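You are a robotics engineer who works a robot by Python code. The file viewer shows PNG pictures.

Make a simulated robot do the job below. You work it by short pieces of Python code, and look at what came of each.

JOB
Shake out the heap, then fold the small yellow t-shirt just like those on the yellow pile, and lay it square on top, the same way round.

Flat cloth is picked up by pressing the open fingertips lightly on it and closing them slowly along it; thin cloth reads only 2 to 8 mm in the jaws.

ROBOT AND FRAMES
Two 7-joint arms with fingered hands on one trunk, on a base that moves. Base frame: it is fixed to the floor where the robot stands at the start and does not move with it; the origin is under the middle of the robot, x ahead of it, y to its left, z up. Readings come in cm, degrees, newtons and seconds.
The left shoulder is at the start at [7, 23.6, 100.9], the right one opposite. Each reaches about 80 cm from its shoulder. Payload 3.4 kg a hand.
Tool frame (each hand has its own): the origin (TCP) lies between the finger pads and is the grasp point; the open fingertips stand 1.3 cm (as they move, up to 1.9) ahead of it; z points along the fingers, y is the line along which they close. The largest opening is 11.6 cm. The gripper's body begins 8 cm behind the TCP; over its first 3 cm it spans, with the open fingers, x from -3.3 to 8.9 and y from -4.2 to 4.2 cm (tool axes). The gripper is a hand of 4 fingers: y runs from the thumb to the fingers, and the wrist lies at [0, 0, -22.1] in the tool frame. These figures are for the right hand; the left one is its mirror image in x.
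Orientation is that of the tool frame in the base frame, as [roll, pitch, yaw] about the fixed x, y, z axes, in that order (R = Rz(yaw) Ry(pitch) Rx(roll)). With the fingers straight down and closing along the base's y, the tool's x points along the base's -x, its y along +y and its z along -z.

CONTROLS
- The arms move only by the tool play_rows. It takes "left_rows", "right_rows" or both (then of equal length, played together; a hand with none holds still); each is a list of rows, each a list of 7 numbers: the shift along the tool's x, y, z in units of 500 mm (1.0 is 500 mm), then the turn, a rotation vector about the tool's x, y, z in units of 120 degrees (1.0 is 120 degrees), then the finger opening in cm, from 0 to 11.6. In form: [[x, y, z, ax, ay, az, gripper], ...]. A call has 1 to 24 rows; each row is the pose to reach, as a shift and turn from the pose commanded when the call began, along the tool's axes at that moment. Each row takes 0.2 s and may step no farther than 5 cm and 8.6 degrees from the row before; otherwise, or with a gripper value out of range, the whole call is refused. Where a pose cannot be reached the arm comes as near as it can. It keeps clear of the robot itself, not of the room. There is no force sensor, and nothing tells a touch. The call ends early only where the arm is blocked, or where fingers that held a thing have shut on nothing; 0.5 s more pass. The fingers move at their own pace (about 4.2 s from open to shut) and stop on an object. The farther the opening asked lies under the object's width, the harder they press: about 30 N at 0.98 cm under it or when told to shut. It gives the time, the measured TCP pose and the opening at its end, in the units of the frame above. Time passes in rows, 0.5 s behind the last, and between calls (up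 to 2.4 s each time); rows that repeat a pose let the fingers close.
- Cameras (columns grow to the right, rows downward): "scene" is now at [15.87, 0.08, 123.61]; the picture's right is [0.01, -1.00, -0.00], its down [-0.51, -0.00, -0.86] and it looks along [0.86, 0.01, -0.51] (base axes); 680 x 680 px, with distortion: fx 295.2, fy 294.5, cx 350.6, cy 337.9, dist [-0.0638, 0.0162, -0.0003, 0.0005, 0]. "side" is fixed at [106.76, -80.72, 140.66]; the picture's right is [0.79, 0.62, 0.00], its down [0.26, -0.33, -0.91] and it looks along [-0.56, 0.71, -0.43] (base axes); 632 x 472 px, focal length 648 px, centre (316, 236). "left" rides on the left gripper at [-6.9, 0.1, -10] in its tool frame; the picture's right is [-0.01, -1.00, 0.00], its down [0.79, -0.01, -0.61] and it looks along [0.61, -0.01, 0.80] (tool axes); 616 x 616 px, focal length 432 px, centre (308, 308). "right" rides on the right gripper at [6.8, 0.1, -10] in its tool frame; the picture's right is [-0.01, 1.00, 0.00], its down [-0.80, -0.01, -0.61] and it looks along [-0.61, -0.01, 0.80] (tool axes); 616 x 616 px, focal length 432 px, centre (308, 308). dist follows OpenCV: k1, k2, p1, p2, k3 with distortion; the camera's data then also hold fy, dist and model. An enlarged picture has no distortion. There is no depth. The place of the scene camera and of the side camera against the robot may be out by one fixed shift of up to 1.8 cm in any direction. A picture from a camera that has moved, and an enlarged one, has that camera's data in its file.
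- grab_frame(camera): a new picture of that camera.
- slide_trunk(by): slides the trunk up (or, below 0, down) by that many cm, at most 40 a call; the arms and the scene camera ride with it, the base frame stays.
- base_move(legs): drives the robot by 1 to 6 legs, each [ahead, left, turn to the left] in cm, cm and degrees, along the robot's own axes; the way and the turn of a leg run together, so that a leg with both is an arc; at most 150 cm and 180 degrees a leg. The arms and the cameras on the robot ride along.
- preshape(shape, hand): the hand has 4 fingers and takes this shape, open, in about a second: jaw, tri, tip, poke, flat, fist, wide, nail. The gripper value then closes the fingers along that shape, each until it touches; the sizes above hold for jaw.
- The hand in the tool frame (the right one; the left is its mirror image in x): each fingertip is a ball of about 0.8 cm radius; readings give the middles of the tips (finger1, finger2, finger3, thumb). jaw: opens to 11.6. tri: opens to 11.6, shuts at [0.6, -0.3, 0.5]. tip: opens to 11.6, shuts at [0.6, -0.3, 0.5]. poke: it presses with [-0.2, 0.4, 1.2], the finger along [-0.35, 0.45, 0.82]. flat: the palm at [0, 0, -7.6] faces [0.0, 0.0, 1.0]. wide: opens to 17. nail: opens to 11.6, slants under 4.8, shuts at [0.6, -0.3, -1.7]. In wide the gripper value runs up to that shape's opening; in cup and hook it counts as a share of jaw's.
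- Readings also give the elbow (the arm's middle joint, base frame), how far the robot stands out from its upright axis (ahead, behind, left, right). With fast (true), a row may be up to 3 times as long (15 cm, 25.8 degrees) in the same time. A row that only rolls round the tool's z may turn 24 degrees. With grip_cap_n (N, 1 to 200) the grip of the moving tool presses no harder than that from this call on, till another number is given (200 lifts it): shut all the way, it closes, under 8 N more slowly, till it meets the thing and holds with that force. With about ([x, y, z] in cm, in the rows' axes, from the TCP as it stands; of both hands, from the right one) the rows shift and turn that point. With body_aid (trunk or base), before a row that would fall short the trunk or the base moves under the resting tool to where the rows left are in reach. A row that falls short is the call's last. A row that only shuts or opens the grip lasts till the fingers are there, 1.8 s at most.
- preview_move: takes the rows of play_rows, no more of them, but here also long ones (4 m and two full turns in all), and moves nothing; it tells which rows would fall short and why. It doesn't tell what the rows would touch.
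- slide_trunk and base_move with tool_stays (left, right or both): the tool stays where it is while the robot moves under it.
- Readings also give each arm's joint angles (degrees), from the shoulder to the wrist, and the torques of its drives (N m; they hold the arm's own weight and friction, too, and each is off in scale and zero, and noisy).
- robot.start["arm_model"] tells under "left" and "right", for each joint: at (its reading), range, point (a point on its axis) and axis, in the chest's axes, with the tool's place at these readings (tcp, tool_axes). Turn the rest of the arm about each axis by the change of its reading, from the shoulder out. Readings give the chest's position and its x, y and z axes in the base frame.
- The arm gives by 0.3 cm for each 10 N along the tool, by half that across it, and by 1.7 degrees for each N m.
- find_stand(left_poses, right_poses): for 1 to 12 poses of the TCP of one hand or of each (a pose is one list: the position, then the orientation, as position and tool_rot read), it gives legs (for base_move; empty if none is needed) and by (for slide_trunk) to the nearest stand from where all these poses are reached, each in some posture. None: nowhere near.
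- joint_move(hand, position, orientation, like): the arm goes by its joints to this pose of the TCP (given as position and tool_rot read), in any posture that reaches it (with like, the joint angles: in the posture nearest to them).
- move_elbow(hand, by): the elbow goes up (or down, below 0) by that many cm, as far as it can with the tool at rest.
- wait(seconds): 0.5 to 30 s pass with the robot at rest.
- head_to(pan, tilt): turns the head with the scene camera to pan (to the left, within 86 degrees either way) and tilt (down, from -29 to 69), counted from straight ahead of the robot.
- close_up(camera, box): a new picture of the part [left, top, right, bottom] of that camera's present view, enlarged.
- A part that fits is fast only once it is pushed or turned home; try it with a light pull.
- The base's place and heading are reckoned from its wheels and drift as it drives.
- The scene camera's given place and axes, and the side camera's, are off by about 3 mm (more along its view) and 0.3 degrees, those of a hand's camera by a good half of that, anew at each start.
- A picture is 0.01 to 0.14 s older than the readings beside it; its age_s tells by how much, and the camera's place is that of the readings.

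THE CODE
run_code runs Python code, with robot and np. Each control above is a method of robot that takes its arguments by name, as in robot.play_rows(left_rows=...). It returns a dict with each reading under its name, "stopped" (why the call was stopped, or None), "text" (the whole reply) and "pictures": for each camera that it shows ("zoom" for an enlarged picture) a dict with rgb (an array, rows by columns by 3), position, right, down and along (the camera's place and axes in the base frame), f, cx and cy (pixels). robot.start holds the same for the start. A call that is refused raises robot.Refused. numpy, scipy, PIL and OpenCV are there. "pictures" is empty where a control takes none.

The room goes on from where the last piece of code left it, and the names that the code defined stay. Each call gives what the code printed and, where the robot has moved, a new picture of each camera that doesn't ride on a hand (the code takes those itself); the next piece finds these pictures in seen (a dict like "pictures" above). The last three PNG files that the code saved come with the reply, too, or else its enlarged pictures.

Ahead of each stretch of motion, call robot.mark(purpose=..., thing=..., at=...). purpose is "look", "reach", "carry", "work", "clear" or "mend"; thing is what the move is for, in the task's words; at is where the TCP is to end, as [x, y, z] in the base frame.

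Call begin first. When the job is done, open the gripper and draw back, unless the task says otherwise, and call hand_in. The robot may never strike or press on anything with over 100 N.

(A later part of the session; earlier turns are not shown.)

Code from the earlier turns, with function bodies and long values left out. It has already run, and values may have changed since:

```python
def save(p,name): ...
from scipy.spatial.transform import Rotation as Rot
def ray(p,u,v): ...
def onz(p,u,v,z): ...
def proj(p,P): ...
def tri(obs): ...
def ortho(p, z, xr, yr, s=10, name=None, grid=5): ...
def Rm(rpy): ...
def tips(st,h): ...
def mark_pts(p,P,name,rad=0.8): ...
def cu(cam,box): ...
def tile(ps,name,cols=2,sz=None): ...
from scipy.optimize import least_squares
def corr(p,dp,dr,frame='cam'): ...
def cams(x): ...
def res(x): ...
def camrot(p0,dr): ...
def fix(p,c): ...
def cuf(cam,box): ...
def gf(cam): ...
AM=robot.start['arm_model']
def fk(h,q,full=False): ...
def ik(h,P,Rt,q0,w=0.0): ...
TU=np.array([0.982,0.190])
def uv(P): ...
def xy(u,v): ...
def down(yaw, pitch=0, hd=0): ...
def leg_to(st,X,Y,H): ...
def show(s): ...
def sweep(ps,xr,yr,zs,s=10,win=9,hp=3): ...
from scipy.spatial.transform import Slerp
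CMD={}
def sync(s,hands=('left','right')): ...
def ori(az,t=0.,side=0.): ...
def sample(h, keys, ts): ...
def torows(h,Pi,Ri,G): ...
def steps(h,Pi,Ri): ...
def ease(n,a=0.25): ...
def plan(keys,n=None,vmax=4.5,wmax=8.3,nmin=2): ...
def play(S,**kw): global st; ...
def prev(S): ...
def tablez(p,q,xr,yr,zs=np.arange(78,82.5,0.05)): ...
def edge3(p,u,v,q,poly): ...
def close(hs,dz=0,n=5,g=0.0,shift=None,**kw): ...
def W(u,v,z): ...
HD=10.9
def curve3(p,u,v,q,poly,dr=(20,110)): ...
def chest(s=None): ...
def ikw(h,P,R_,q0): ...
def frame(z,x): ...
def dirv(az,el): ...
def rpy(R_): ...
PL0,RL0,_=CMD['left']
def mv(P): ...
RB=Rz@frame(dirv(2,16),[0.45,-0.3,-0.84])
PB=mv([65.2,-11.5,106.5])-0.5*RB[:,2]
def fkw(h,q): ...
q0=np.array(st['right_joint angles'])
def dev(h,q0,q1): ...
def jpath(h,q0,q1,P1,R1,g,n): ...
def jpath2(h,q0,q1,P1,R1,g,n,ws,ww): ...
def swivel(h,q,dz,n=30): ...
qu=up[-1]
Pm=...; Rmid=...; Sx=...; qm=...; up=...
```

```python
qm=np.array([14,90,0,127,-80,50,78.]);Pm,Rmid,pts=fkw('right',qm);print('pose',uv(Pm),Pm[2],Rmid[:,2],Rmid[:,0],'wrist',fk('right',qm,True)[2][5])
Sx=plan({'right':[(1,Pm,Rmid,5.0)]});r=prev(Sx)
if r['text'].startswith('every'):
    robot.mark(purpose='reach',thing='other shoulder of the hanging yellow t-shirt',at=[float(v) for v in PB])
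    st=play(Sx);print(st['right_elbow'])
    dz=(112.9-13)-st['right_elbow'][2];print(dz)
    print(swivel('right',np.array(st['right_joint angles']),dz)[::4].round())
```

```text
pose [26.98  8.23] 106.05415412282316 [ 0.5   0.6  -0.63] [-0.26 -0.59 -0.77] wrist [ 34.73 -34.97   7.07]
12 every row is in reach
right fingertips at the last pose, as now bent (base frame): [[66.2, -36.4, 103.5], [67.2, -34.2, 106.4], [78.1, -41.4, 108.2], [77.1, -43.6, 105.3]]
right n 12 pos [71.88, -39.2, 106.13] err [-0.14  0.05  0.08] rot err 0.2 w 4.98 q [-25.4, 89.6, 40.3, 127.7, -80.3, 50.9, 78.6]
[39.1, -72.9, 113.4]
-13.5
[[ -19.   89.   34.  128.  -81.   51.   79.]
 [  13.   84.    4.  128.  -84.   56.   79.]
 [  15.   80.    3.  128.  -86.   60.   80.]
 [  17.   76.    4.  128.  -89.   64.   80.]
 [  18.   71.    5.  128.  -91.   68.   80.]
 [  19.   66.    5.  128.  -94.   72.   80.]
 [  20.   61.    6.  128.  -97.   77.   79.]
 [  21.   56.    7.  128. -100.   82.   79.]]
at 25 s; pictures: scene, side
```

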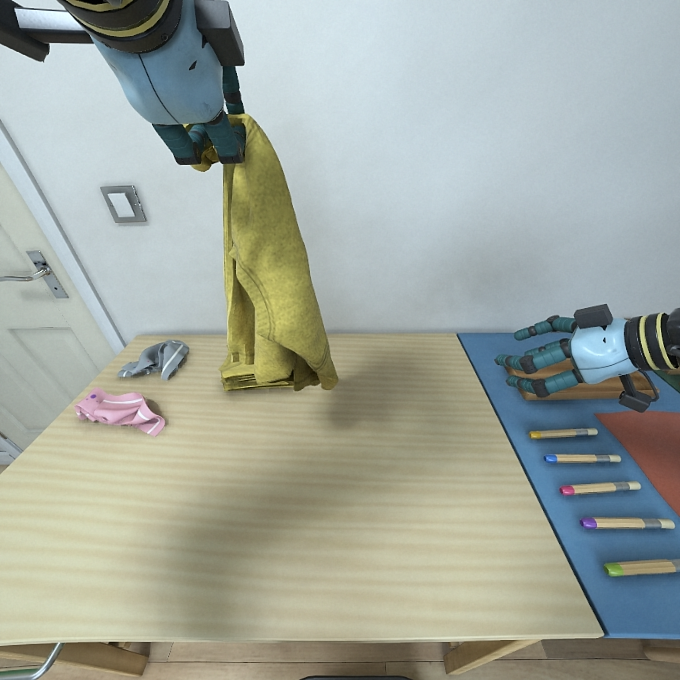

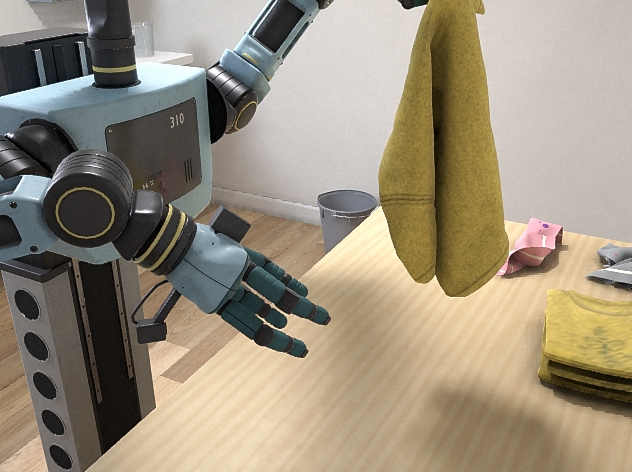

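```python
st=robot.move_elbow(hand='right',by=-12);show(st);print(st['right_elbow'],st['text'][:300])
sync(st,['right']);q0=np.array(st['right_joint angles'])
later=[(PB,RB),(W(33,20,115),Slerp([0,1],Rot.from_matrix([RB,ori(HD,60)]))(0.5).as_matrix()),(W(33,15,128),ori(HD,70)),(W(28,15,105),ori(HD,35)),(W(12,15,82),ori(HD,0)),(W(38,20,82),ori(HD,0))]
PBp=PB-8*RB[:,2]
for seed in ([0,30,-45,135,-70,-50,-30],[15,35,-60,135,-68,-60,-30],[35,42,-80,135,-62,-75,-22]):
    qr,e=ikw('right',PBp,RB,seed)
    for ws,ww in [(0,0),(-0.4,0.3),(-0.7,0.5),(0.3,0)]:
        Pj,Rj,Gj=jpath2('right',q0,qr,PBp,RB,5.0,18,ws,ww);sp=np.round(steps('right',Pj,Rj),1)
        Sx=(np.vstack([Pj,[a_[0] for a_ in later]]),np.concatenate([Rj,[a_[1] for a_ in later]]),np.full(24,5.0))
        r=robot.preview_move(right_rows=torows('right',*Sx));print(qr.round(),ws,ww,sp,np.round(max(uv(p)[1] for p in Pj)),np.round(max(uv(p)[0] for p in Pj)),r['text'].split('\n')[0][:130])
```

```text
stopped None | clock 29.4 | left_position [66.67, -1.82, 134.06] | left_tool_rot [-115.1, 0.1, -73.9] | left_width 1.32 | left_joint angles [152.7, 38.1, -100.9, 104.9, -96.9, 83.1, 70.0] | right_position [71.85, -39.16, 106.16] | right_tool_rot [-167.5, 49.9, -113.8] | right_width 4.98 | right_joint angles [19.9, 59.4, 6.8, 127.8, -97.7, 78.3, 79.0] | robot x, y, heading [19.83, -24.82, 10.5] | chest position [20.31, -24.61, 113.01] | 
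[42.9, -68.4, 101.2] clock: 29.4
left_position: [66.67, -1.82, 134.06]
left_tool_rot: [-115.1, 0.1, -73.9]
left_width: 1.32
left_shape: jaw
left_fingertips: [[-1.92, 0.55, 0.15], [1.92, 0.69, 0.18], [1.87, -0.88, 0.22], [-1.89, -0.95, 0.2]]
left_joint angles: [152.7, 38.1, -100.9, 104.9, -96.9, 83.1, 70.0]
left_joint to
[  1.  27. -51. 135. -73. -50. -36.] 0 0 [2.5 8. ] 29.0 27.0 right hand would fall short: row 16, 17, 18, 19, 20, 21, 22, 23, 24 (row 16: the arm would meet the robot's body; short by 1.1 cm 
[  1.  27. -51. 135. -73. -50. -36.] -0.4 0.3 [3.1 8.1] 27.0 28.0 right hand would fall short: row 16, 17, 18, 19, 20, 21, 22, 23, 24 (row 16: the arm would meet the robot's body; short by 2.4 cm 
[  1.  27. -51. 135. -73. -50. -36.] -0.7 0.5 [4.  9.1] 27.0 29.0 right hand would fall short: row 15, 16, 17, 18, 19, 20, 21, 22, 23, 24 (row 15: the arm would meet the robot's body; short by 0.8
[  1.  27. -51. 135. -73. -50. -36.] 0.3 0 [2.9 8.2] 31.0 27.0 right hand would fall short: row 16, 17, 18, 19, 20, 21, 22, 23, 24 (row 16: the arm would meet the robot's body; short by 1.1 cm 
[ 14.  34. -62. 135. -69. -61. -31.] 0 0 [2.6 8.2] 29.0 27.0 right hand would fall short: row 16, 17, 18, 19, 20, 21, 22, 23, 24 (row 16: the arm would meet the robot's body; short by 1.8 cm 
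[ 14.  34. -62. 135. -69. -61. -31.] -0.4 0.3 [3.5 8.5] 27.0 28.0 right hand would fall short: row 15, 16, 17, 18, 19, 20, 21, 22, 23, 24 (row 15: the arm would meet the robot's body; short by 0.7
[ 14.  34. -62. 135. -69. -61. -31.] -0.7 0.5 [4.4 9.5] 27.0 29.0 right hand would fall short: row 15, 16, 17, 18, 19, 20, 21, 22, 23, 24 (row 15: joint 1, 2 at its end (1 is at the shoulder); sho
[ 14.  34. -62. 135. -69. -61. -31.] 0.3 0 [3.  8.4] 32.0 27.0 right hand would fall short: row 16, 17, 18, 19, 20, 21, 22, 23, 24 (row 16: the arm would meet the robot's body; short by 1.6 cm 
[ 35.  40. -80. 135. -63. -76. -24.] 0 0 [2.9 8.7] 30.0 27.0 right hand would fall short: row 15, 16, 17, 18, 19, 20, 21, 22, 23, 24 (row 15: the arm would meet the robot's body; short by 0.8
[ 35.  40. -80. 135. -63. -76. -24.] -0.4 0.3 [3.8 9.1] 27.0 28.0 right hand would fall short: row 15, 16, 17, 18, 19, 20, 21, 22, 23, 24 (row 15: joint 1, 2 at its end (1 is at the shoulder); sho
[ 35.  40. -80. 135. -63. -76. -24.] -0.7 0.5 [ 4.8 10.1] 27.0 29.0 right hand would fall short: row 15, 16, 17, 18, 19, 20, 21, 22, 23, 24 (row 15: joint 1, 2 at its end (1 is at the shoulder); sho
[ 35.  40. -80. 135. -63. -76. -24.] 0.3 0 [3.2 8.9] 33.0 27.0 right hand would fall short: row 16, 17, 18, 19, 20, 21, 22, 23, 24 (row 16: the arm would meet the robot's body; short by 2.5 cm
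at 30 s; pictures: scene, side
```

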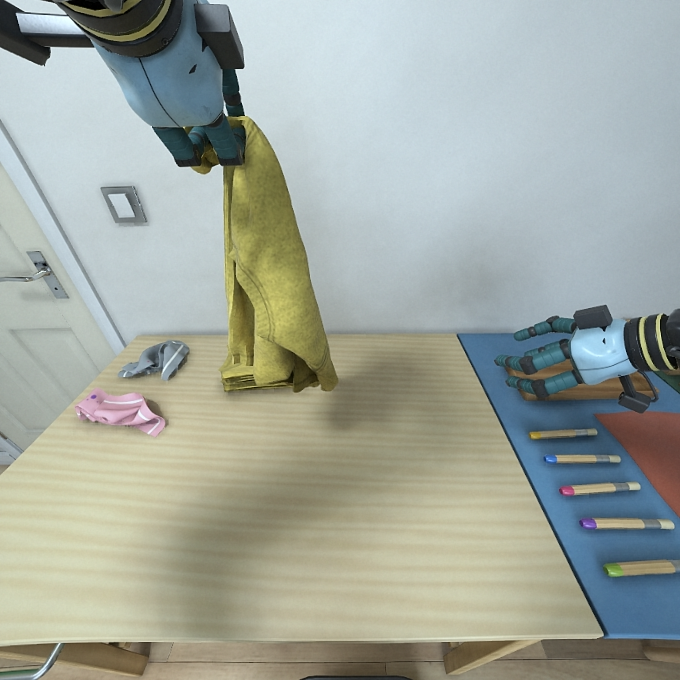

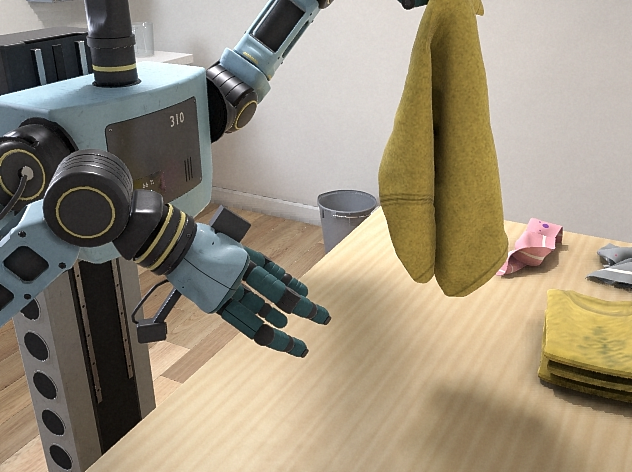

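```python
dth=26;Rz=Rm([0,0,dth]);PL1=W(32,38,133);RL1=Rz@RL0
print('left',ikw('left',PL1,RL1,st['left_joint angles']))
Sl=plan({'left':[(1,PL1,RL1,0)]});prev(Sl)
Bc=mv([65.2,-11.5,106.5]);print(uv(Bc),'in-plane az',-17+dth)
for a_ in (25,35,45,55):
  for el in (5,-5,-15):
    RB=frame(dirv(a_,el),Rz@np.array([0.45,-0.3,-0.84]));PB=Bc-0.5*RB[:,2];PBp=PB-7*RB[:,2]
    later=[(PB,RB),(W(33,20,115),Slerp([0,1],Rot.from_matrix([RB,ori(HD,55)]))(0.5).as_matrix()),(W(33,15,127),ori(HD,60)),(W(28,15,105),ori(HD,35)),(W(12,15,82),ori(HD,0)),(W(38,20,82),ori(HD,0))]
    Pj,Rj,Gj=plan({'right':[(1,PBp,RB,5.0)]},n=12)['right']
    Sx=(np.vstack([Pj,[k[0] for k in later]]),np.concatenate([Rj,[k[1] for k in later]]),np.full(18,5.0))
    r=robot.preview_move(right_rows=torows('right',*Sx))
    q=q0
    for P,R_ in zip(Pj[::3],Rj[::3]): q,e=ikw('right',P,R_,q)
    q,e=ikw('right',PB,RB,q)
    print(a_,el,q.round(),round(e,1),r['text'].split('\n')[0][:130])
```

```text
left (array([ 147.75,    2.02, -106.81,   72.31,  -97.41,   99.27,   85.61]), np.float64(0.0009815520107543728))
5 every row is in reach
left fingertips at the last pose, as now bent (base frame): [[69.8, -7.7, 132.6], [72.3, -10.5, 132.3], [72.8, -10.1, 133.8], [70.3, -7.2, 133.9]]
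[32.96 28.19] in-plane az 9
25 5 [ -10.  -23.  -16.  128. -164.   30.   33.] 3.0 right hand would fall short: row 5, 6, 7, 8, 9, 10, 11, 12, 13, 14 (row 5: joint 4 at its end (1 is at the shoulder); short by 0.9
25 -5 [ 110.   37. -110.  130. -164.   74.  172.] 4.3 right hand would fall short: row 6, 7, 8, 9, 10, 11, 12, 13, 14 (row 6: joint 4 at its end (1 is at the shoulder); short by 2.0 cm
25 -15 [ 107.   39. -109.  130. -164.   71.  167.] 0.0 right hand would fall short: row 6, 7, 8, 9, 10, 11, 12 (row 6: joint 4 at its end (1 is at the shoulder); short by 0.4 cm and 1.0
35 5 [  -4.  -17.  -16.  129. -164.   39.   38.] 0.0 right hand would fall short: row 6, 7, 8, 9, 10, 11, 12, 13, 14, 15, 16 (row 6: joint 4 at its end (1 is at the shoulder); short b
35 -5 [   0.  -23.  -10.  131. -164.   56.   32.] 2.1 right hand would fall short: row 6, 7, 8, 9, 10, 11, 12, 13, 14 (row 6: joint 4 at its end (1 is at the shoulder); short by 0.5 cm
35 -15 [  77.   49.  -80.  131. -164.   59.  136.] 0.4 right hand would fall short: row 8, 9, 10, 11, 12, 13 (row 8: joint 4 at its end (1 is at the shoulder); short by 1.9 cm and 3.0 d
45 5 [   9.   17.  -22.  127. -157.   32.   65.] 0.0 every row is in reach
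45 -5 [  18.   24.  -25.  130. -159.   47.   75.] 0.0 right hand would fall short: row 9, 10 (row 9: joint 4 at its end (1 is at the shoulder); short by 1.8 cm and 4.0 degrees; another
45 -15 [  31.   30.  -31.  129. -153.   59.   82.] 0.0 every row is in reach
55 5 [  13.   24.  -20.  123. -129.   30.   45.] 0.0 every row is in reach
55 -5 [  20.   28.  -22.  125. -135.   42.   57.] 0.0 every row is in reach
55 -15 [  30.   32.  -26.  125. -134.   54.   64.] 0.0 every row is in reach
at 30 s; pictures: scene, side
```

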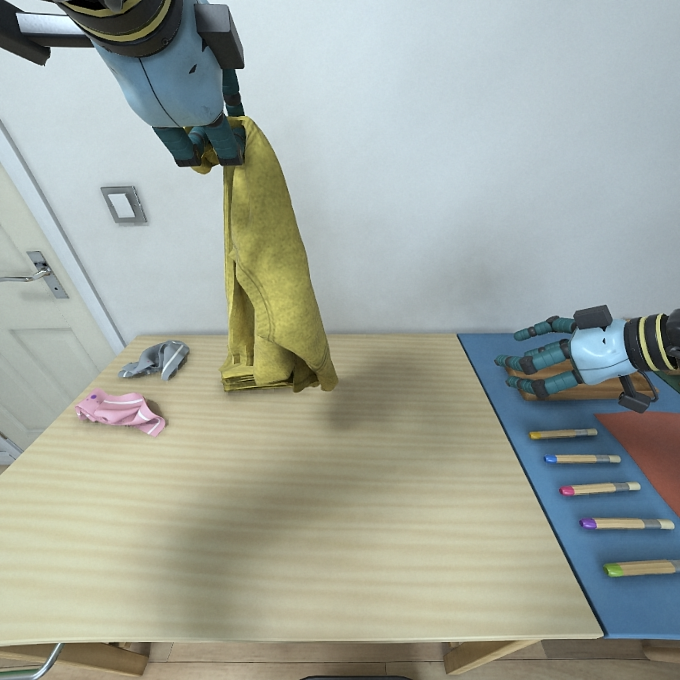

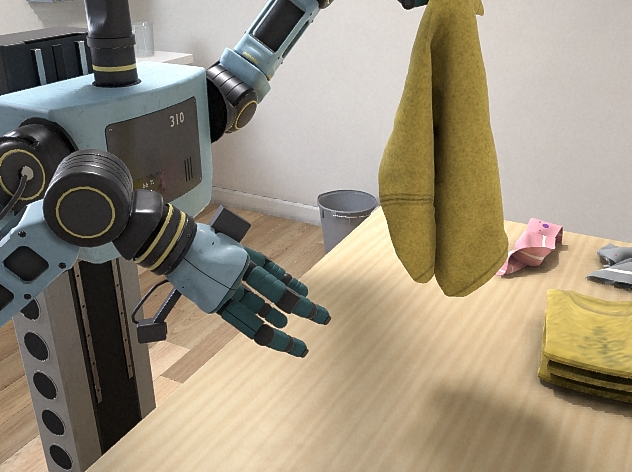

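```python
dth=37;Rz=Rm([0,0,dth]);PL1=W(32,40,132);RL1=Rz@RL0
print('left',ikw('left',PL1,RL1,st['left_joint angles']))
Bc=mv([65.2,-11.5,106.5]);print(uv(Bc),'in-plane az',-17+dth)
RB=frame(dirv(51,2),Rz@np.array([0.45,-0.3,-0.84]));PB=Bc-0.5*RB[:,2];PBp=PB-8*RB[:,2]
S=plan({'right':[(1,PBp,RB,5.0)],'left':[(1,PL1,RL1,0)]},n=14);r=prev(S)
if r['text'].startswith('every'):
    robot.mark(purpose='reach',thing='other shoulder of the hanging yellow t-shirt',at=[float(v) for v in PB])
    st=play(S);print(st['right_elbow'])
    r5=gf('right');save(r5,'r.png')
```

```text
left (array([ 145.77,   -2.  , -109.77,   66.54,  -97.62,  106.09,   89.21]), np.float64(0.0012077333851236265))
[34.82 30.55] in-plane az 20
14 every row is in reach
left fingertips at the last pose, as now bent (base frame): [[69.2, -6.0, 131.5], [72.2, -8.3, 131.3], [72.6, -7.8, 132.8], [69.6, -5.4, 132.9]]
right fingertips at the last pose, as now bent (base frame): [[68.9, -20.8, 101.2], [67.6, -19.9, 104.6], [72.0, -23.6, 107.3], [73.4, -24.6, 103.9]]
right n 14 pos [70.19, -22.46, 104.3] err [ 0.06 -0.01  0.1 ] rot err 0.3 w 4.98 q [2.0, 30.7, -15.8, 135.7, -141.2, 30.5, 63.0]
left n 14 pos [70.73, -7.06, 132.07] err [-0.19  0.03  0.07] rot err 0.4 w 1.32 q [147.3, -1.8, -110.6, 67.5, -96.1, 105.7, 89.2]
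[37.3, -58.9, 89.1]
at 34 s; pictures: scene, side, r.png
```

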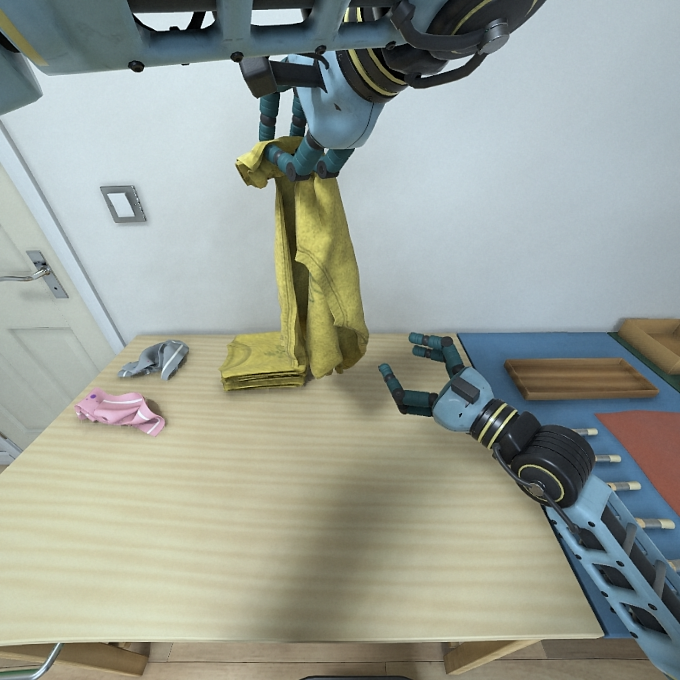

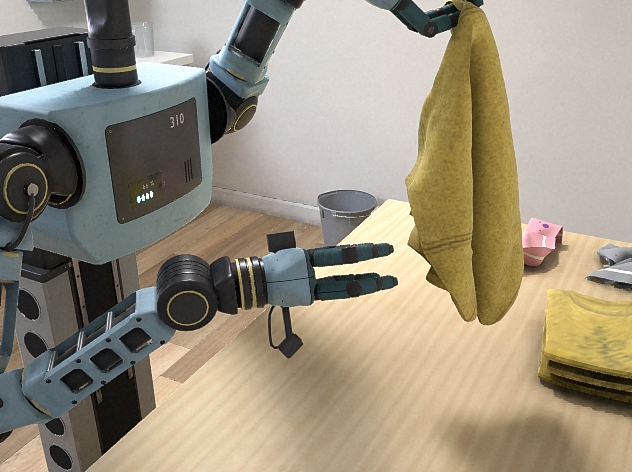

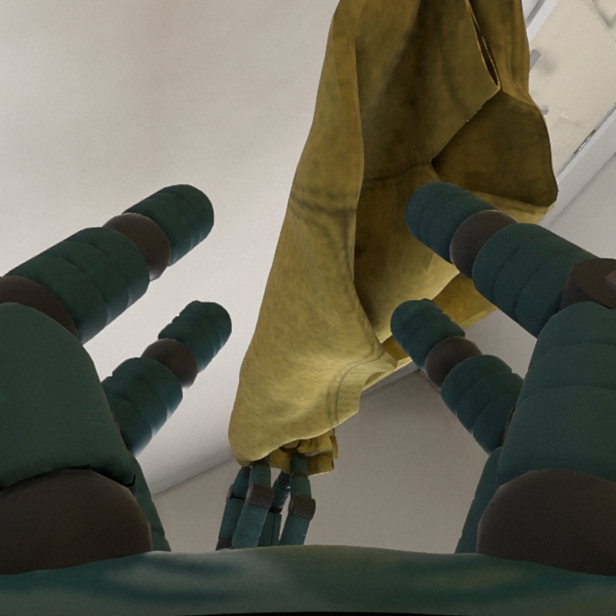

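```python
p1=cuf('scene',[280,280,395,395]);p2=cuf('side',[385,190,505,330]);p3=cuf('right',[250,60,500,380])
tile([p1,p2,p3],'t1.png',cols=3)
print(p3['rgb'].shape)
```

```text
(616, 616, 3)
at 34 s; pictures: none, as the robot has not moved
```

View /workdir/runs/start0/t1.png

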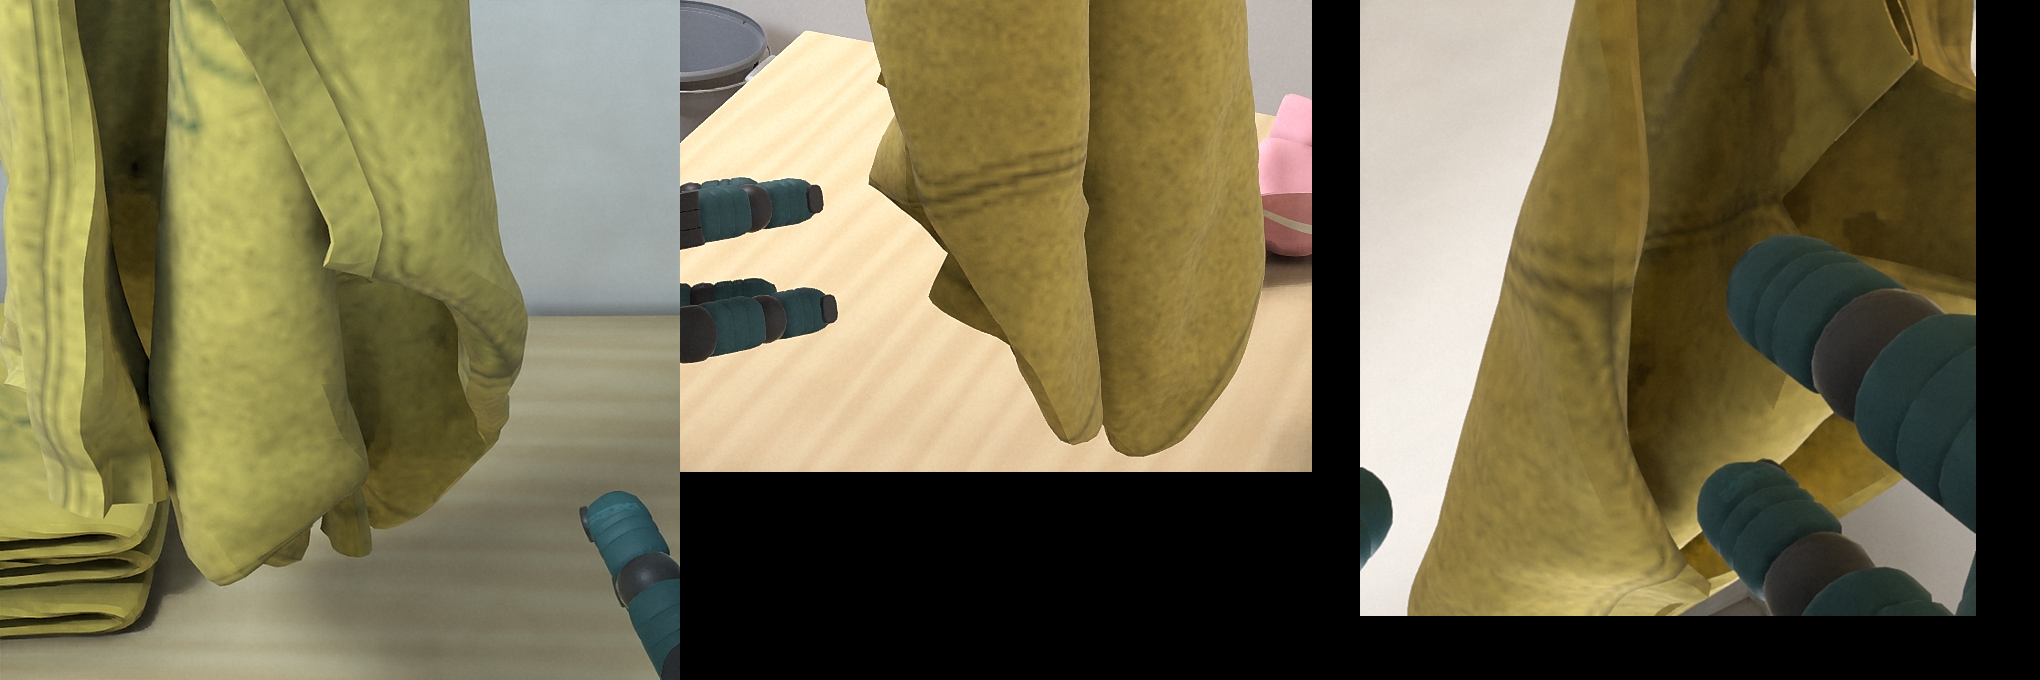

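```python
Pt=np.array(st['right_position']);Rt=Rm(st['right_tool_rot'])
def tf(P): return (Rt.T@(np.array(P)-Pt)).round(2)
for ob in ([(p1,474,385),(p2,238,207),(p3,268,292)],[(p1,474,385),(p3,268,292)],[(p2,238,207),(p3,268,292)],[(p1,324,262),(p3,352,588)]):
    X,e=tri(ob);print(X,e,tf(X))
edge2=[(215,90),(228,140),(238,207),(262,250),(300,305),(335,350),(360,400),(378,438)]
for u,v in [(270,440),(268,360),(272,290),(286,230),(287,150),(280,60),(275,5)]:
    X,d,w=curve3(p3,u,v,p2,edge2,(10,40));print('edge',X,d,w,tf(X))
seam2=[(238,203),(280,190),(330,172),(400,158)]
for u,v in [(250,290),(210,280),(175,262),(155,250)]:
    X,d,w=curve3(p3,u,v,p2,seam2,(10,40));print('seam',X,d,w,tf(X))
print('expected',Bc,tf(Bc))
```

```text
[ 72.66 -15.85 104.54] [0.38, 0.35, 0.36] [-0.94  2.06  6.69]
[ 72.92 -15.59 104.6 ] [0.27, 0.27] [-0.97  2.01  7.06]
[ 72.7  -16.44 104.55] [0.12, 0.12] [-0.8   1.68  6.26]
[ 67.82 -12.56 111.33] [0.03, 0.03] [-9.57  4.47  6.44]
edge [ 71.21 -15.59 107.67] 0.2 [221. 113.] [-4.35  1.89  6.09]
edge [ 72.11 -16.12 105.84] 0.2 [232. 170.] [-2.25  1.73  6.18]
edge [ 72.75 -16.39 104.4 ] 0.0 [241. 213.] [-0.65  1.74  6.32]
edge [ 73.29 -16.07 103.33] 0.2 [257. 240.] [0.43 2.01 6.87]
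edge [ 74.22 -15.87 102.08] 0.2 [280. 276.] [1.84 2.01 7.56]
edge [ 75.38 -15.71 100.8 ] 0.3 [308. 314.] [3.36 1.84 8.37]
edge [ 76.09 -15.61 100.05] 0.3 [325. 337.] [4.27 1.72 8.87]
seam [ 73.66 -15.33 105.19] 0.1 [280. 190.] [-1.31  1.4   7.75]
seam [ 75.06 -14.57 106.  ] 0.1 [326. 173.] [-1.73  0.53  9.25]
seam [ 76.58 -13.85 106.58] 0.1 [375. 163.] [-1.9  -0.34 10.79]
seam [ 77.44 -13.6  106.81] 3.1 [401. 161.] [-1.87 -0.89 11.54]
expected [ 75.47 -15.85 104.5 ] [0.08 0.13 8.46]
at 34 s; pictures: none, as the robot has not moved
```

```python
PB=Pt+Rt@np.array([0.7,1.0,9.1]);RB=CMD['right'][1]
S=plan({'right':[(0.3,Pt+Rt@np.array([0.5,1.1,3.0]),RB,5.0),(1,PB,RB,5.0)]},vmax=2.2);r=prev(S)
robot.mark(purpose='reach',thing='other shoulder of the hanging yellow t-shirt',at=[float(v) for v in PB])
st=play(S);r6=gf('right')
st=close(['right'],n=5);print(st['right_fingertips'])
r7=gf('right');tile([r6,r7],'t1.png')
```

```text
6 every row is in reach
right fingertips at the last pose, as now bent (base frame): [[74.3, -13.3, 100.6], [73.0, -12.4, 104.0], [77.4, -16.2, 106.8], [78.8, -17.1, 103.4]]
right n 6 pos [75.58, -15.0, 103.69] err [ 0.09 -0.    0.1 ] rot err 0.3 w 4.98 q [17.0, 17.0, -26.1, 118.0, -148.1, 31.4, 60.8]
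right n 6 pos [75.61, -15.02, 103.69] err [ 0.12 -0.02  0.1 ] rot err 0.3 w 1.16 q [17.0, 16.9, -26.1, 118.0, -148.2, 31.4, 60.9]
[[1.9, 0.58, 0.16], [-1.9, 0.79, 0.21], [-1.93, -0.85, 0.32], [1.93, -1.04, 0.21]]
at 39 s; pictures: scene, side, t1.png
```

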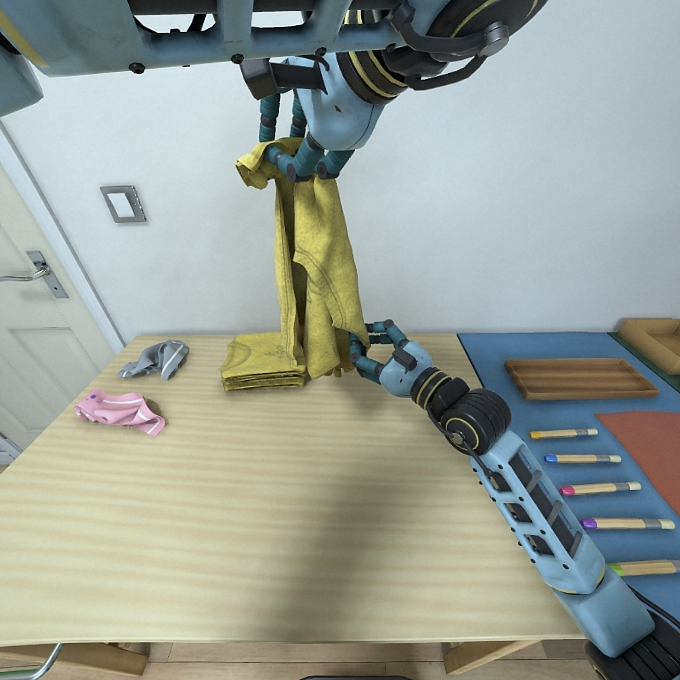

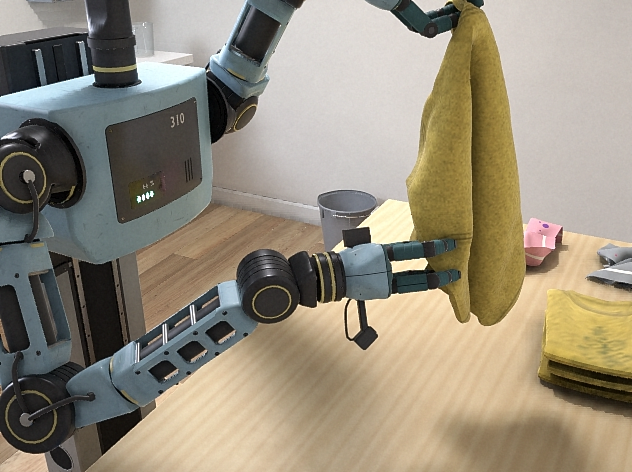

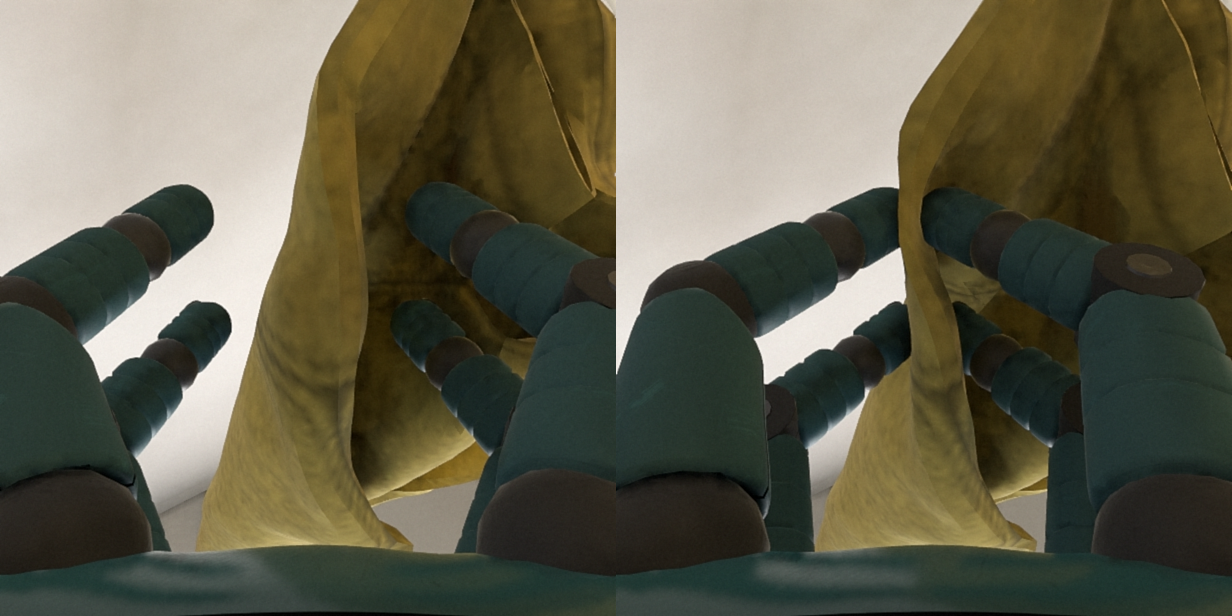

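```python
print(st['right_elbow'],uv(st['right_elbow']))
def inner(Pl,Rl,Pr,Rr): return np.linalg.norm((Pl+1.9*Rl[:,0])-(Pr-1.9*Rr[:,0]))
print(inner(*CMD['left'][:2],*CMD['right'][:2]))
PLs,PRs=W(31,45,126),W(31,13.7,126);Rs=ori(HD,58)
S=plan({'left':[(1,PLs,Rs,0)],'right':[(1,PRs,Rs,0)]},wmax=7.5)
print([round(inner(a_,b_,c_,d_),1) for a_,b_,c_,d_ in zip(*S['left'][:2],*S['right'][:2])]);r=prev(S)
if r['text'].startswith('every'):
    robot.mark(purpose='work',thing='yellow t-shirt: spread it by its shoulders',at=[float(v) for v in PRs])
    st=play(S)
    tile([gf('left'),gf('right')],'t1.png')
```

```text
[42.6, -51.2, 88.3] [-4.18  2.08]
27.524663615936557
[np.float64(27.2), np.float64(26.2), np.float64(24.7), np.float64(23.0), np.float64(21.9), np.float64(21.3), np.float64(21.3), np.float64(21.9), np.float64(23.0), np.float64(24.6), np.float64(26.1), np.float64(27.2), np.float64(27.5)]
13 every row is in reach
left fingertips at the last pose, as now bent (base frame): [[68.3, -0.5, 125.6], [69.0, -4.3, 125.3], [69.8, -4.1, 126.7], [69.2, -0.3, 126.8]]
right fingertips at the last pose, as now bent (base frame): [[75.2, -35.1, 125.5], [74.4, -31.4, 125.2], [75.3, -31.2, 126.5], [76.0, -35.0, 126.7]]
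left n 13 pos [68.87, -2.3, 126.08] err [-0.12  0.07  0.08] rot err 0.3 w 1.32 q [146.8, 41.0, -104.5, 110.6, -96.5, 76.4, 70.8]
right n 13 pos [74.94, -33.2, 126.03] err [ 0.   -0.09  0.03] rot err 0.5 w 1.12 q [95.7, 42.3, -45.8, 113.8, -122.9, 105.8, 52.2]
at 43 s; pictures: scene, side, t1.png
```

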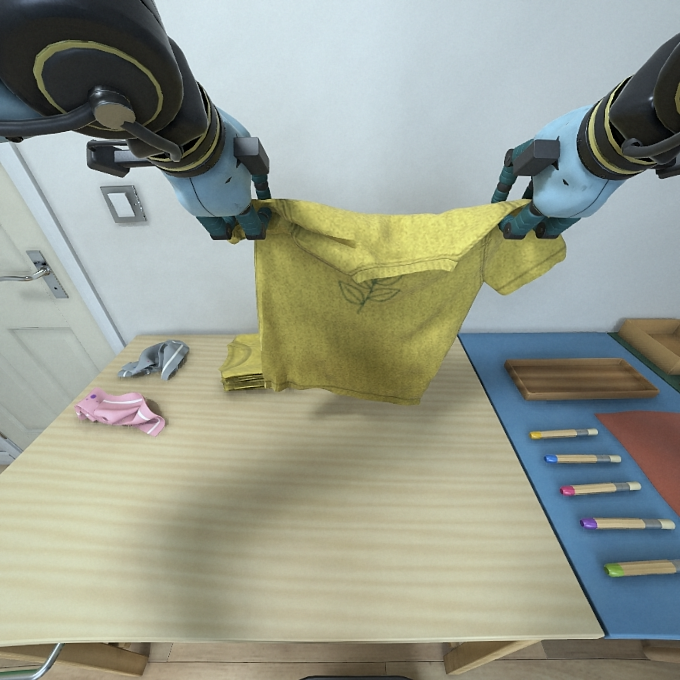

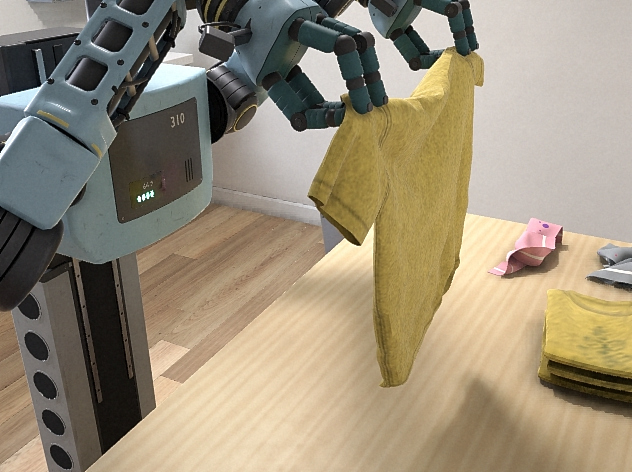

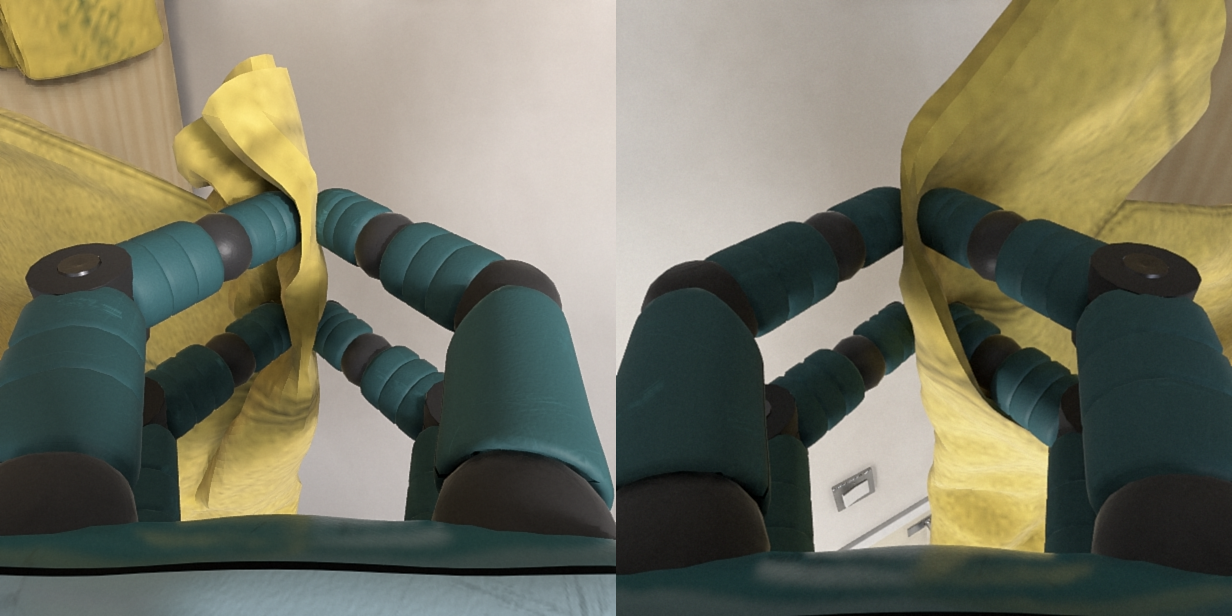

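```python
s1=cuf('scene',[220,130,580,490]);s2=cuf('side',[290,30,510,400]);tile([s1,s2],'t1.png')
s3=cuf('scene',[260,180,420,340]);s4=cuf('scene',[410,180,570,340]);tile([s3,s4],'t2.png')
```

```text
at 44 s; pictures: t1.png, t2.png
```

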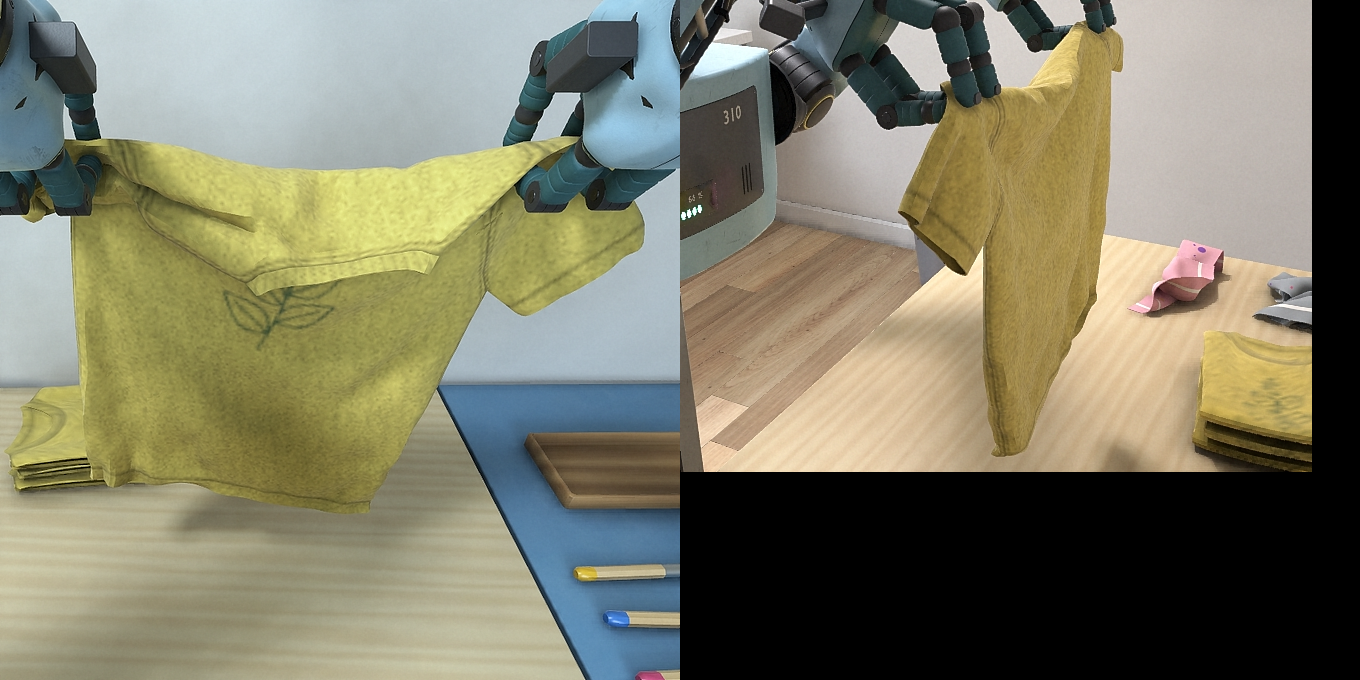

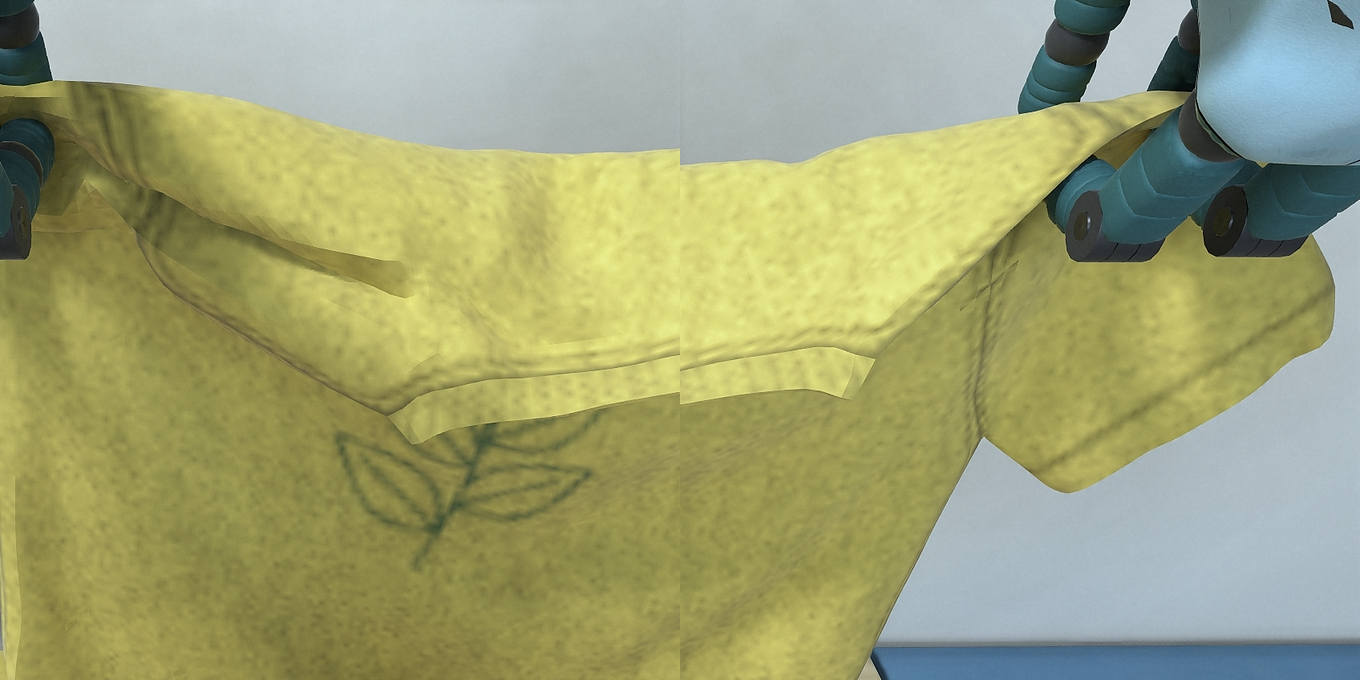

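```python
def UVZ(P): return np.array([*uv(P),P[2]]).round(1)
for nm,ob in [('hem R',[(s1,368,512),(s2,318,456)]),('hem L',[(s1,92,480),(s2,416,298)]),('armpit R',[(s1,486,291),(s2,305,245)]),('cuff low R',[(s1,524,316),(s2,283,274)]),('cuff top R',[(s1,643,240),(s2,219,211)])]:
    X,e=tri(ob);print(nm,UVZ(X),e)
print([UVZ(t) for t in tips(st,'left')],[UVZ(t) for t in tips(st,'right')])
lc=gf('left');rc=gf('right')
for nm,(u,v) in [('collar L',(258,295)),('collar R',(430,273)),('top mid',(330,169))]:
    o,d=ray(s1,u,v)
    print(nm,[UVZ(o+d*t) for t in (34,36,38,40,42)])
```

```text
hem R [31.7 20.3 91. ] [0.12, 0.12]
hem L [32.8 48.7 94.7] [0.03, 0.03]
armpit R [ 32.5  14.  115.4] [0.27, 0.27]
cuff low R [ 31.8  11.  113.9] [0.09, 0.09]
cuff top R [ 29.8   5.5 120.6] [0.2, 0.2]
[array([ 30.7,  47. , 125.5]), array([ 30.6,  43.3, 125.3]), array([ 31.6,  43.2, 126.7]), array([ 31.6,  47. , 126.8])] [array([ 30.8,  11.7, 125.7]), array([ 30.8,  15.6, 125.3]), array([ 31.7,  15.5, 126.6]), array([ 31.7,  11.7, 126.8])]
collar L [array([ 25. ,  32.3, 119. ]), array([ 26.8,  32.3, 118.1]), array([ 28.6,  32.2, 117.2]), array([ 30.4,  32.1, 116.4]), array([ 32.2,  32.1, 115.5])]
collar R [array([ 23.8,  22.2, 120.9]), array([ 25.5,  21.5, 120.2]), array([ 27.3,  20.9, 119.4]), array([ 29. ,  20.2, 118.7]), array([ 30.7,  19.5, 117.9])]
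top mid [array([ 27. ,  28.2, 126. ]), array([ 29. ,  27.8, 125.6]), array([ 30.9,  27.5, 125.1]), array([ 32.8,  27.2, 124.7]), array([ 34.7,  26.9, 124.2])]
at 44 s; pictures: none, as the robot has not moved
```

```python
TH=42;a2=np.array([np.cos(np.radians(TH)),np.sin(np.radians(TH))]);b2=np.array([-a2[1],a2[0]]);C0=np.array([27.5,27.])
def SW(s,l,z): return W(*(C0+s*a2+l*b2),z)
AZ=HD+TH
# shake keyframes (rows of 0.2 s)
def shake_rows():
    seq=[(0,5,4),(1.5,11,10),(2,12,11),(-1,3,0),(-2,-2,-4),(0,5,4),(2,12,11),(-1,3,0),(-2,-2,-4),(0,5,4),(2,12,11),(-1,3,0),(-1,-2,-3),(0,-2,0)]
    S={}
    for h,P,dz in (('left',PLs,-1.5),('right',PRs,1.5)):
        S[h]=(np.array([P+np.array([*(du*TU),z+dz*min(1,(i+1)/3)-1]) for i,(du,z,t) in enumerate(seq)]),np.array([ori(HD,58+t) for du,z,t in seq]),np.zeros(len(seq)))
    return S
Ssh=shake_rows();prev(Ssh)
def layposes(d,z,tl,tr):
    return (SW(20-d+(0 if d<1 else 0),16.1,z),ori(AZ,tl))
KL=[(0.25,SW(19.5,16.1,113),ori(AZ,58),0),(0.55,SW(4,16.1,99),ori(AZ,45),0),(0.8,SW(-8.5,16.1,89),ori(AZ,28),0),(1,SW(-11,16.1,82.5),ori(AZ,20),0)]
KR=[(0.25,SW(19.5,-14.7,118.5),ori(AZ,58),0),(0.55,SW(2,-14.7,102.5),ori(AZ,50),0),(0.8,SW(-13.5,-14.7,90),ori(AZ,40),0),(1,SW(-16.5,-14.7,82.5),ori(AZ,35),0)]
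S=plan({'left':KL,'right':KR},n=24);prev(S)
for h in S:
    q=st[h+'_joint angles']
    for P,R_ in zip(S[h][0][2::3],S[h][1][2::3]):
        q,e=ikw(h,P,R_,q);print(h,q.round(),round(e,1),fk(h,q,True)[2][5].round())
```

```text
14 every row is in reach
left fingertips at the last pose, as now bent (base frame): [[68.3, -0.5, 121.1], [69.0, -4.3, 120.8], [69.8, -4.1, 122.2], [69.2, -0.4, 122.3]]
right fingertips at the last pose, as now bent (base frame): [[75.2, -35.1, 124.1], [74.4, -31.4, 123.8], [75.3, -31.2, 125.0], [76.0, -35.0, 125.3]]
24 every row is in reach
left fingertips at the last pose, as now bent (base frame): [[47.6, -19.0, 82.3], [50.5, -21.5, 82.1], [51.5, -20.2, 82.6], [48.5, -17.8, 82.7]]
right fingertips at the last pose, as now bent (base frame): [[72.2, -44.1, 82.2], [69.0, -41.9, 81.9], [69.8, -40.9, 82.7], [72.9, -43.1, 82.9]]
left [ 146.   41. -108.  113. -101.   79.   78.] 0.0 [34. 13. 23.]
left [ 143.   35. -116.  115. -106.   90.   99.] 0.0 [36. 10. 16.]
left [ 135.   26. -119.  115. -103.   97.  120.] 0.0 [37.  6.  9.]
left [ 128.   15. -114.  121.  -94.   98.  139.] 0.0 [31.  0.  3.]
left [ 119.    3. -110.  121.  -89.   94.  153.] 0.0 [26. -4. -1.]
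left [ 110.   -3. -110.  118.  -91.   87.  160.] 0.0 [24. -6. -5.]
left [ 105.   -5. -114.  117.  -94.   81.  162.] 0.0 [24. -6. -9.]
left [ 104.   -4. -115.  116.  -96.   79.  162.] 0.0 [ 24.  -6. -10.]
right [  94.   35.  -50.  102. -126.   95.   45.] 0.0 [ 39. -17.  24.]
right [  92.   16.  -51.   65. -121.   70.   13.] 0.0 [ 53. -14.  20.]
right [  85.   16.  -47.   59. -110.   66.   -9.] 0.0 [ 58. -17.  14.]
right [  65.   42.  -45.   95. -108.   67.   -0.] 0.0 [ 50. -24.   6.]
right [ 49.  67. -44. 115. -99.  57.  -2.] 0.0 [ 42. -31.  -1.]
right [ 39.  84. -50. 121. -95.  44.  -9.] 0.0 [ 37. -35.  -7.]
right [ 35.  84. -54. 119. -98.  41. -10.] 0.0 [ 37. -36. -11.]
right [ 34.  83. -55. 118. -99.  41. -10.] 0.0 [ 37. -36. -12.]
at 44 s; pictures: scene, side
```

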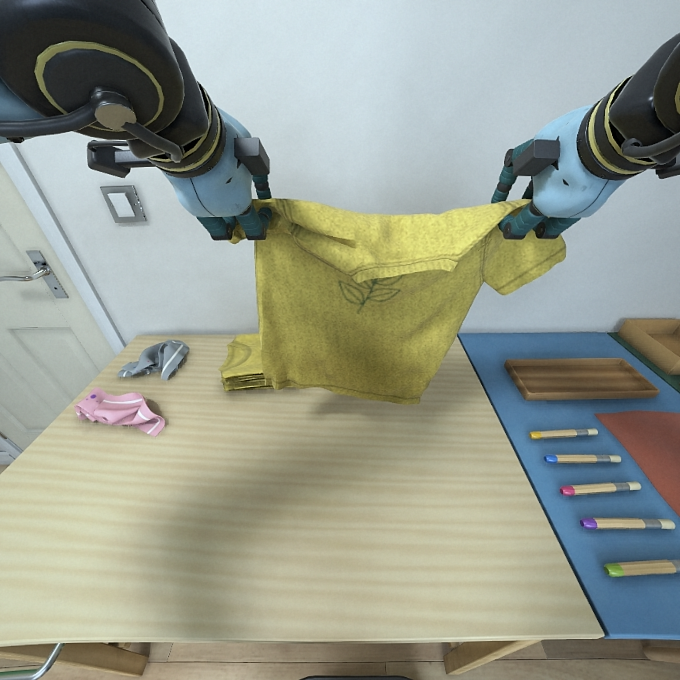

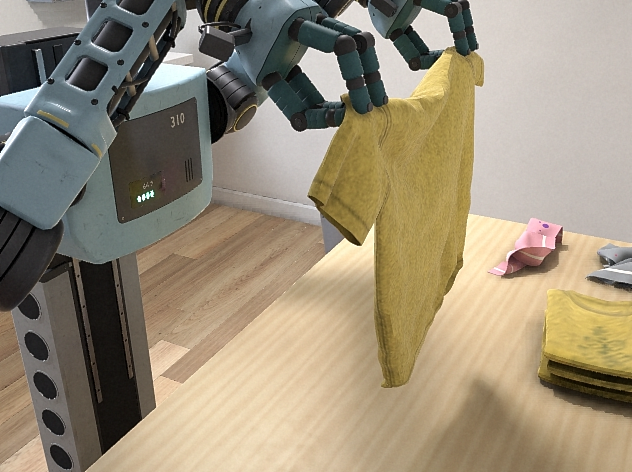

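```python
robot.mark(purpose='work',thing='yellow t-shirt: shake it out',at=[float(v) for v in Ssh['right'][0][-1]])
st=play(Ssh,fast=True)
tile([gf('left'),gf('right')],'t1.png')
```

```text
left n 14 pos [68.85, -2.33, 121.53] err [-0.14  0.04  0.03] rot err 0.3 w 1.32 q [144.0, 43.3, -106.8, 117.9, -102.3, 74.5, 77.2]
right n 14 pos [74.91, -33.27, 124.51] err [-0.03 -0.16  0.01] rot err 0.4 w 1.02 q [101.5, 48.5, -55.6, 116.5, -117.8, 98.9, 56.8]
at 48 s; pictures: scene, side, t1.png
```

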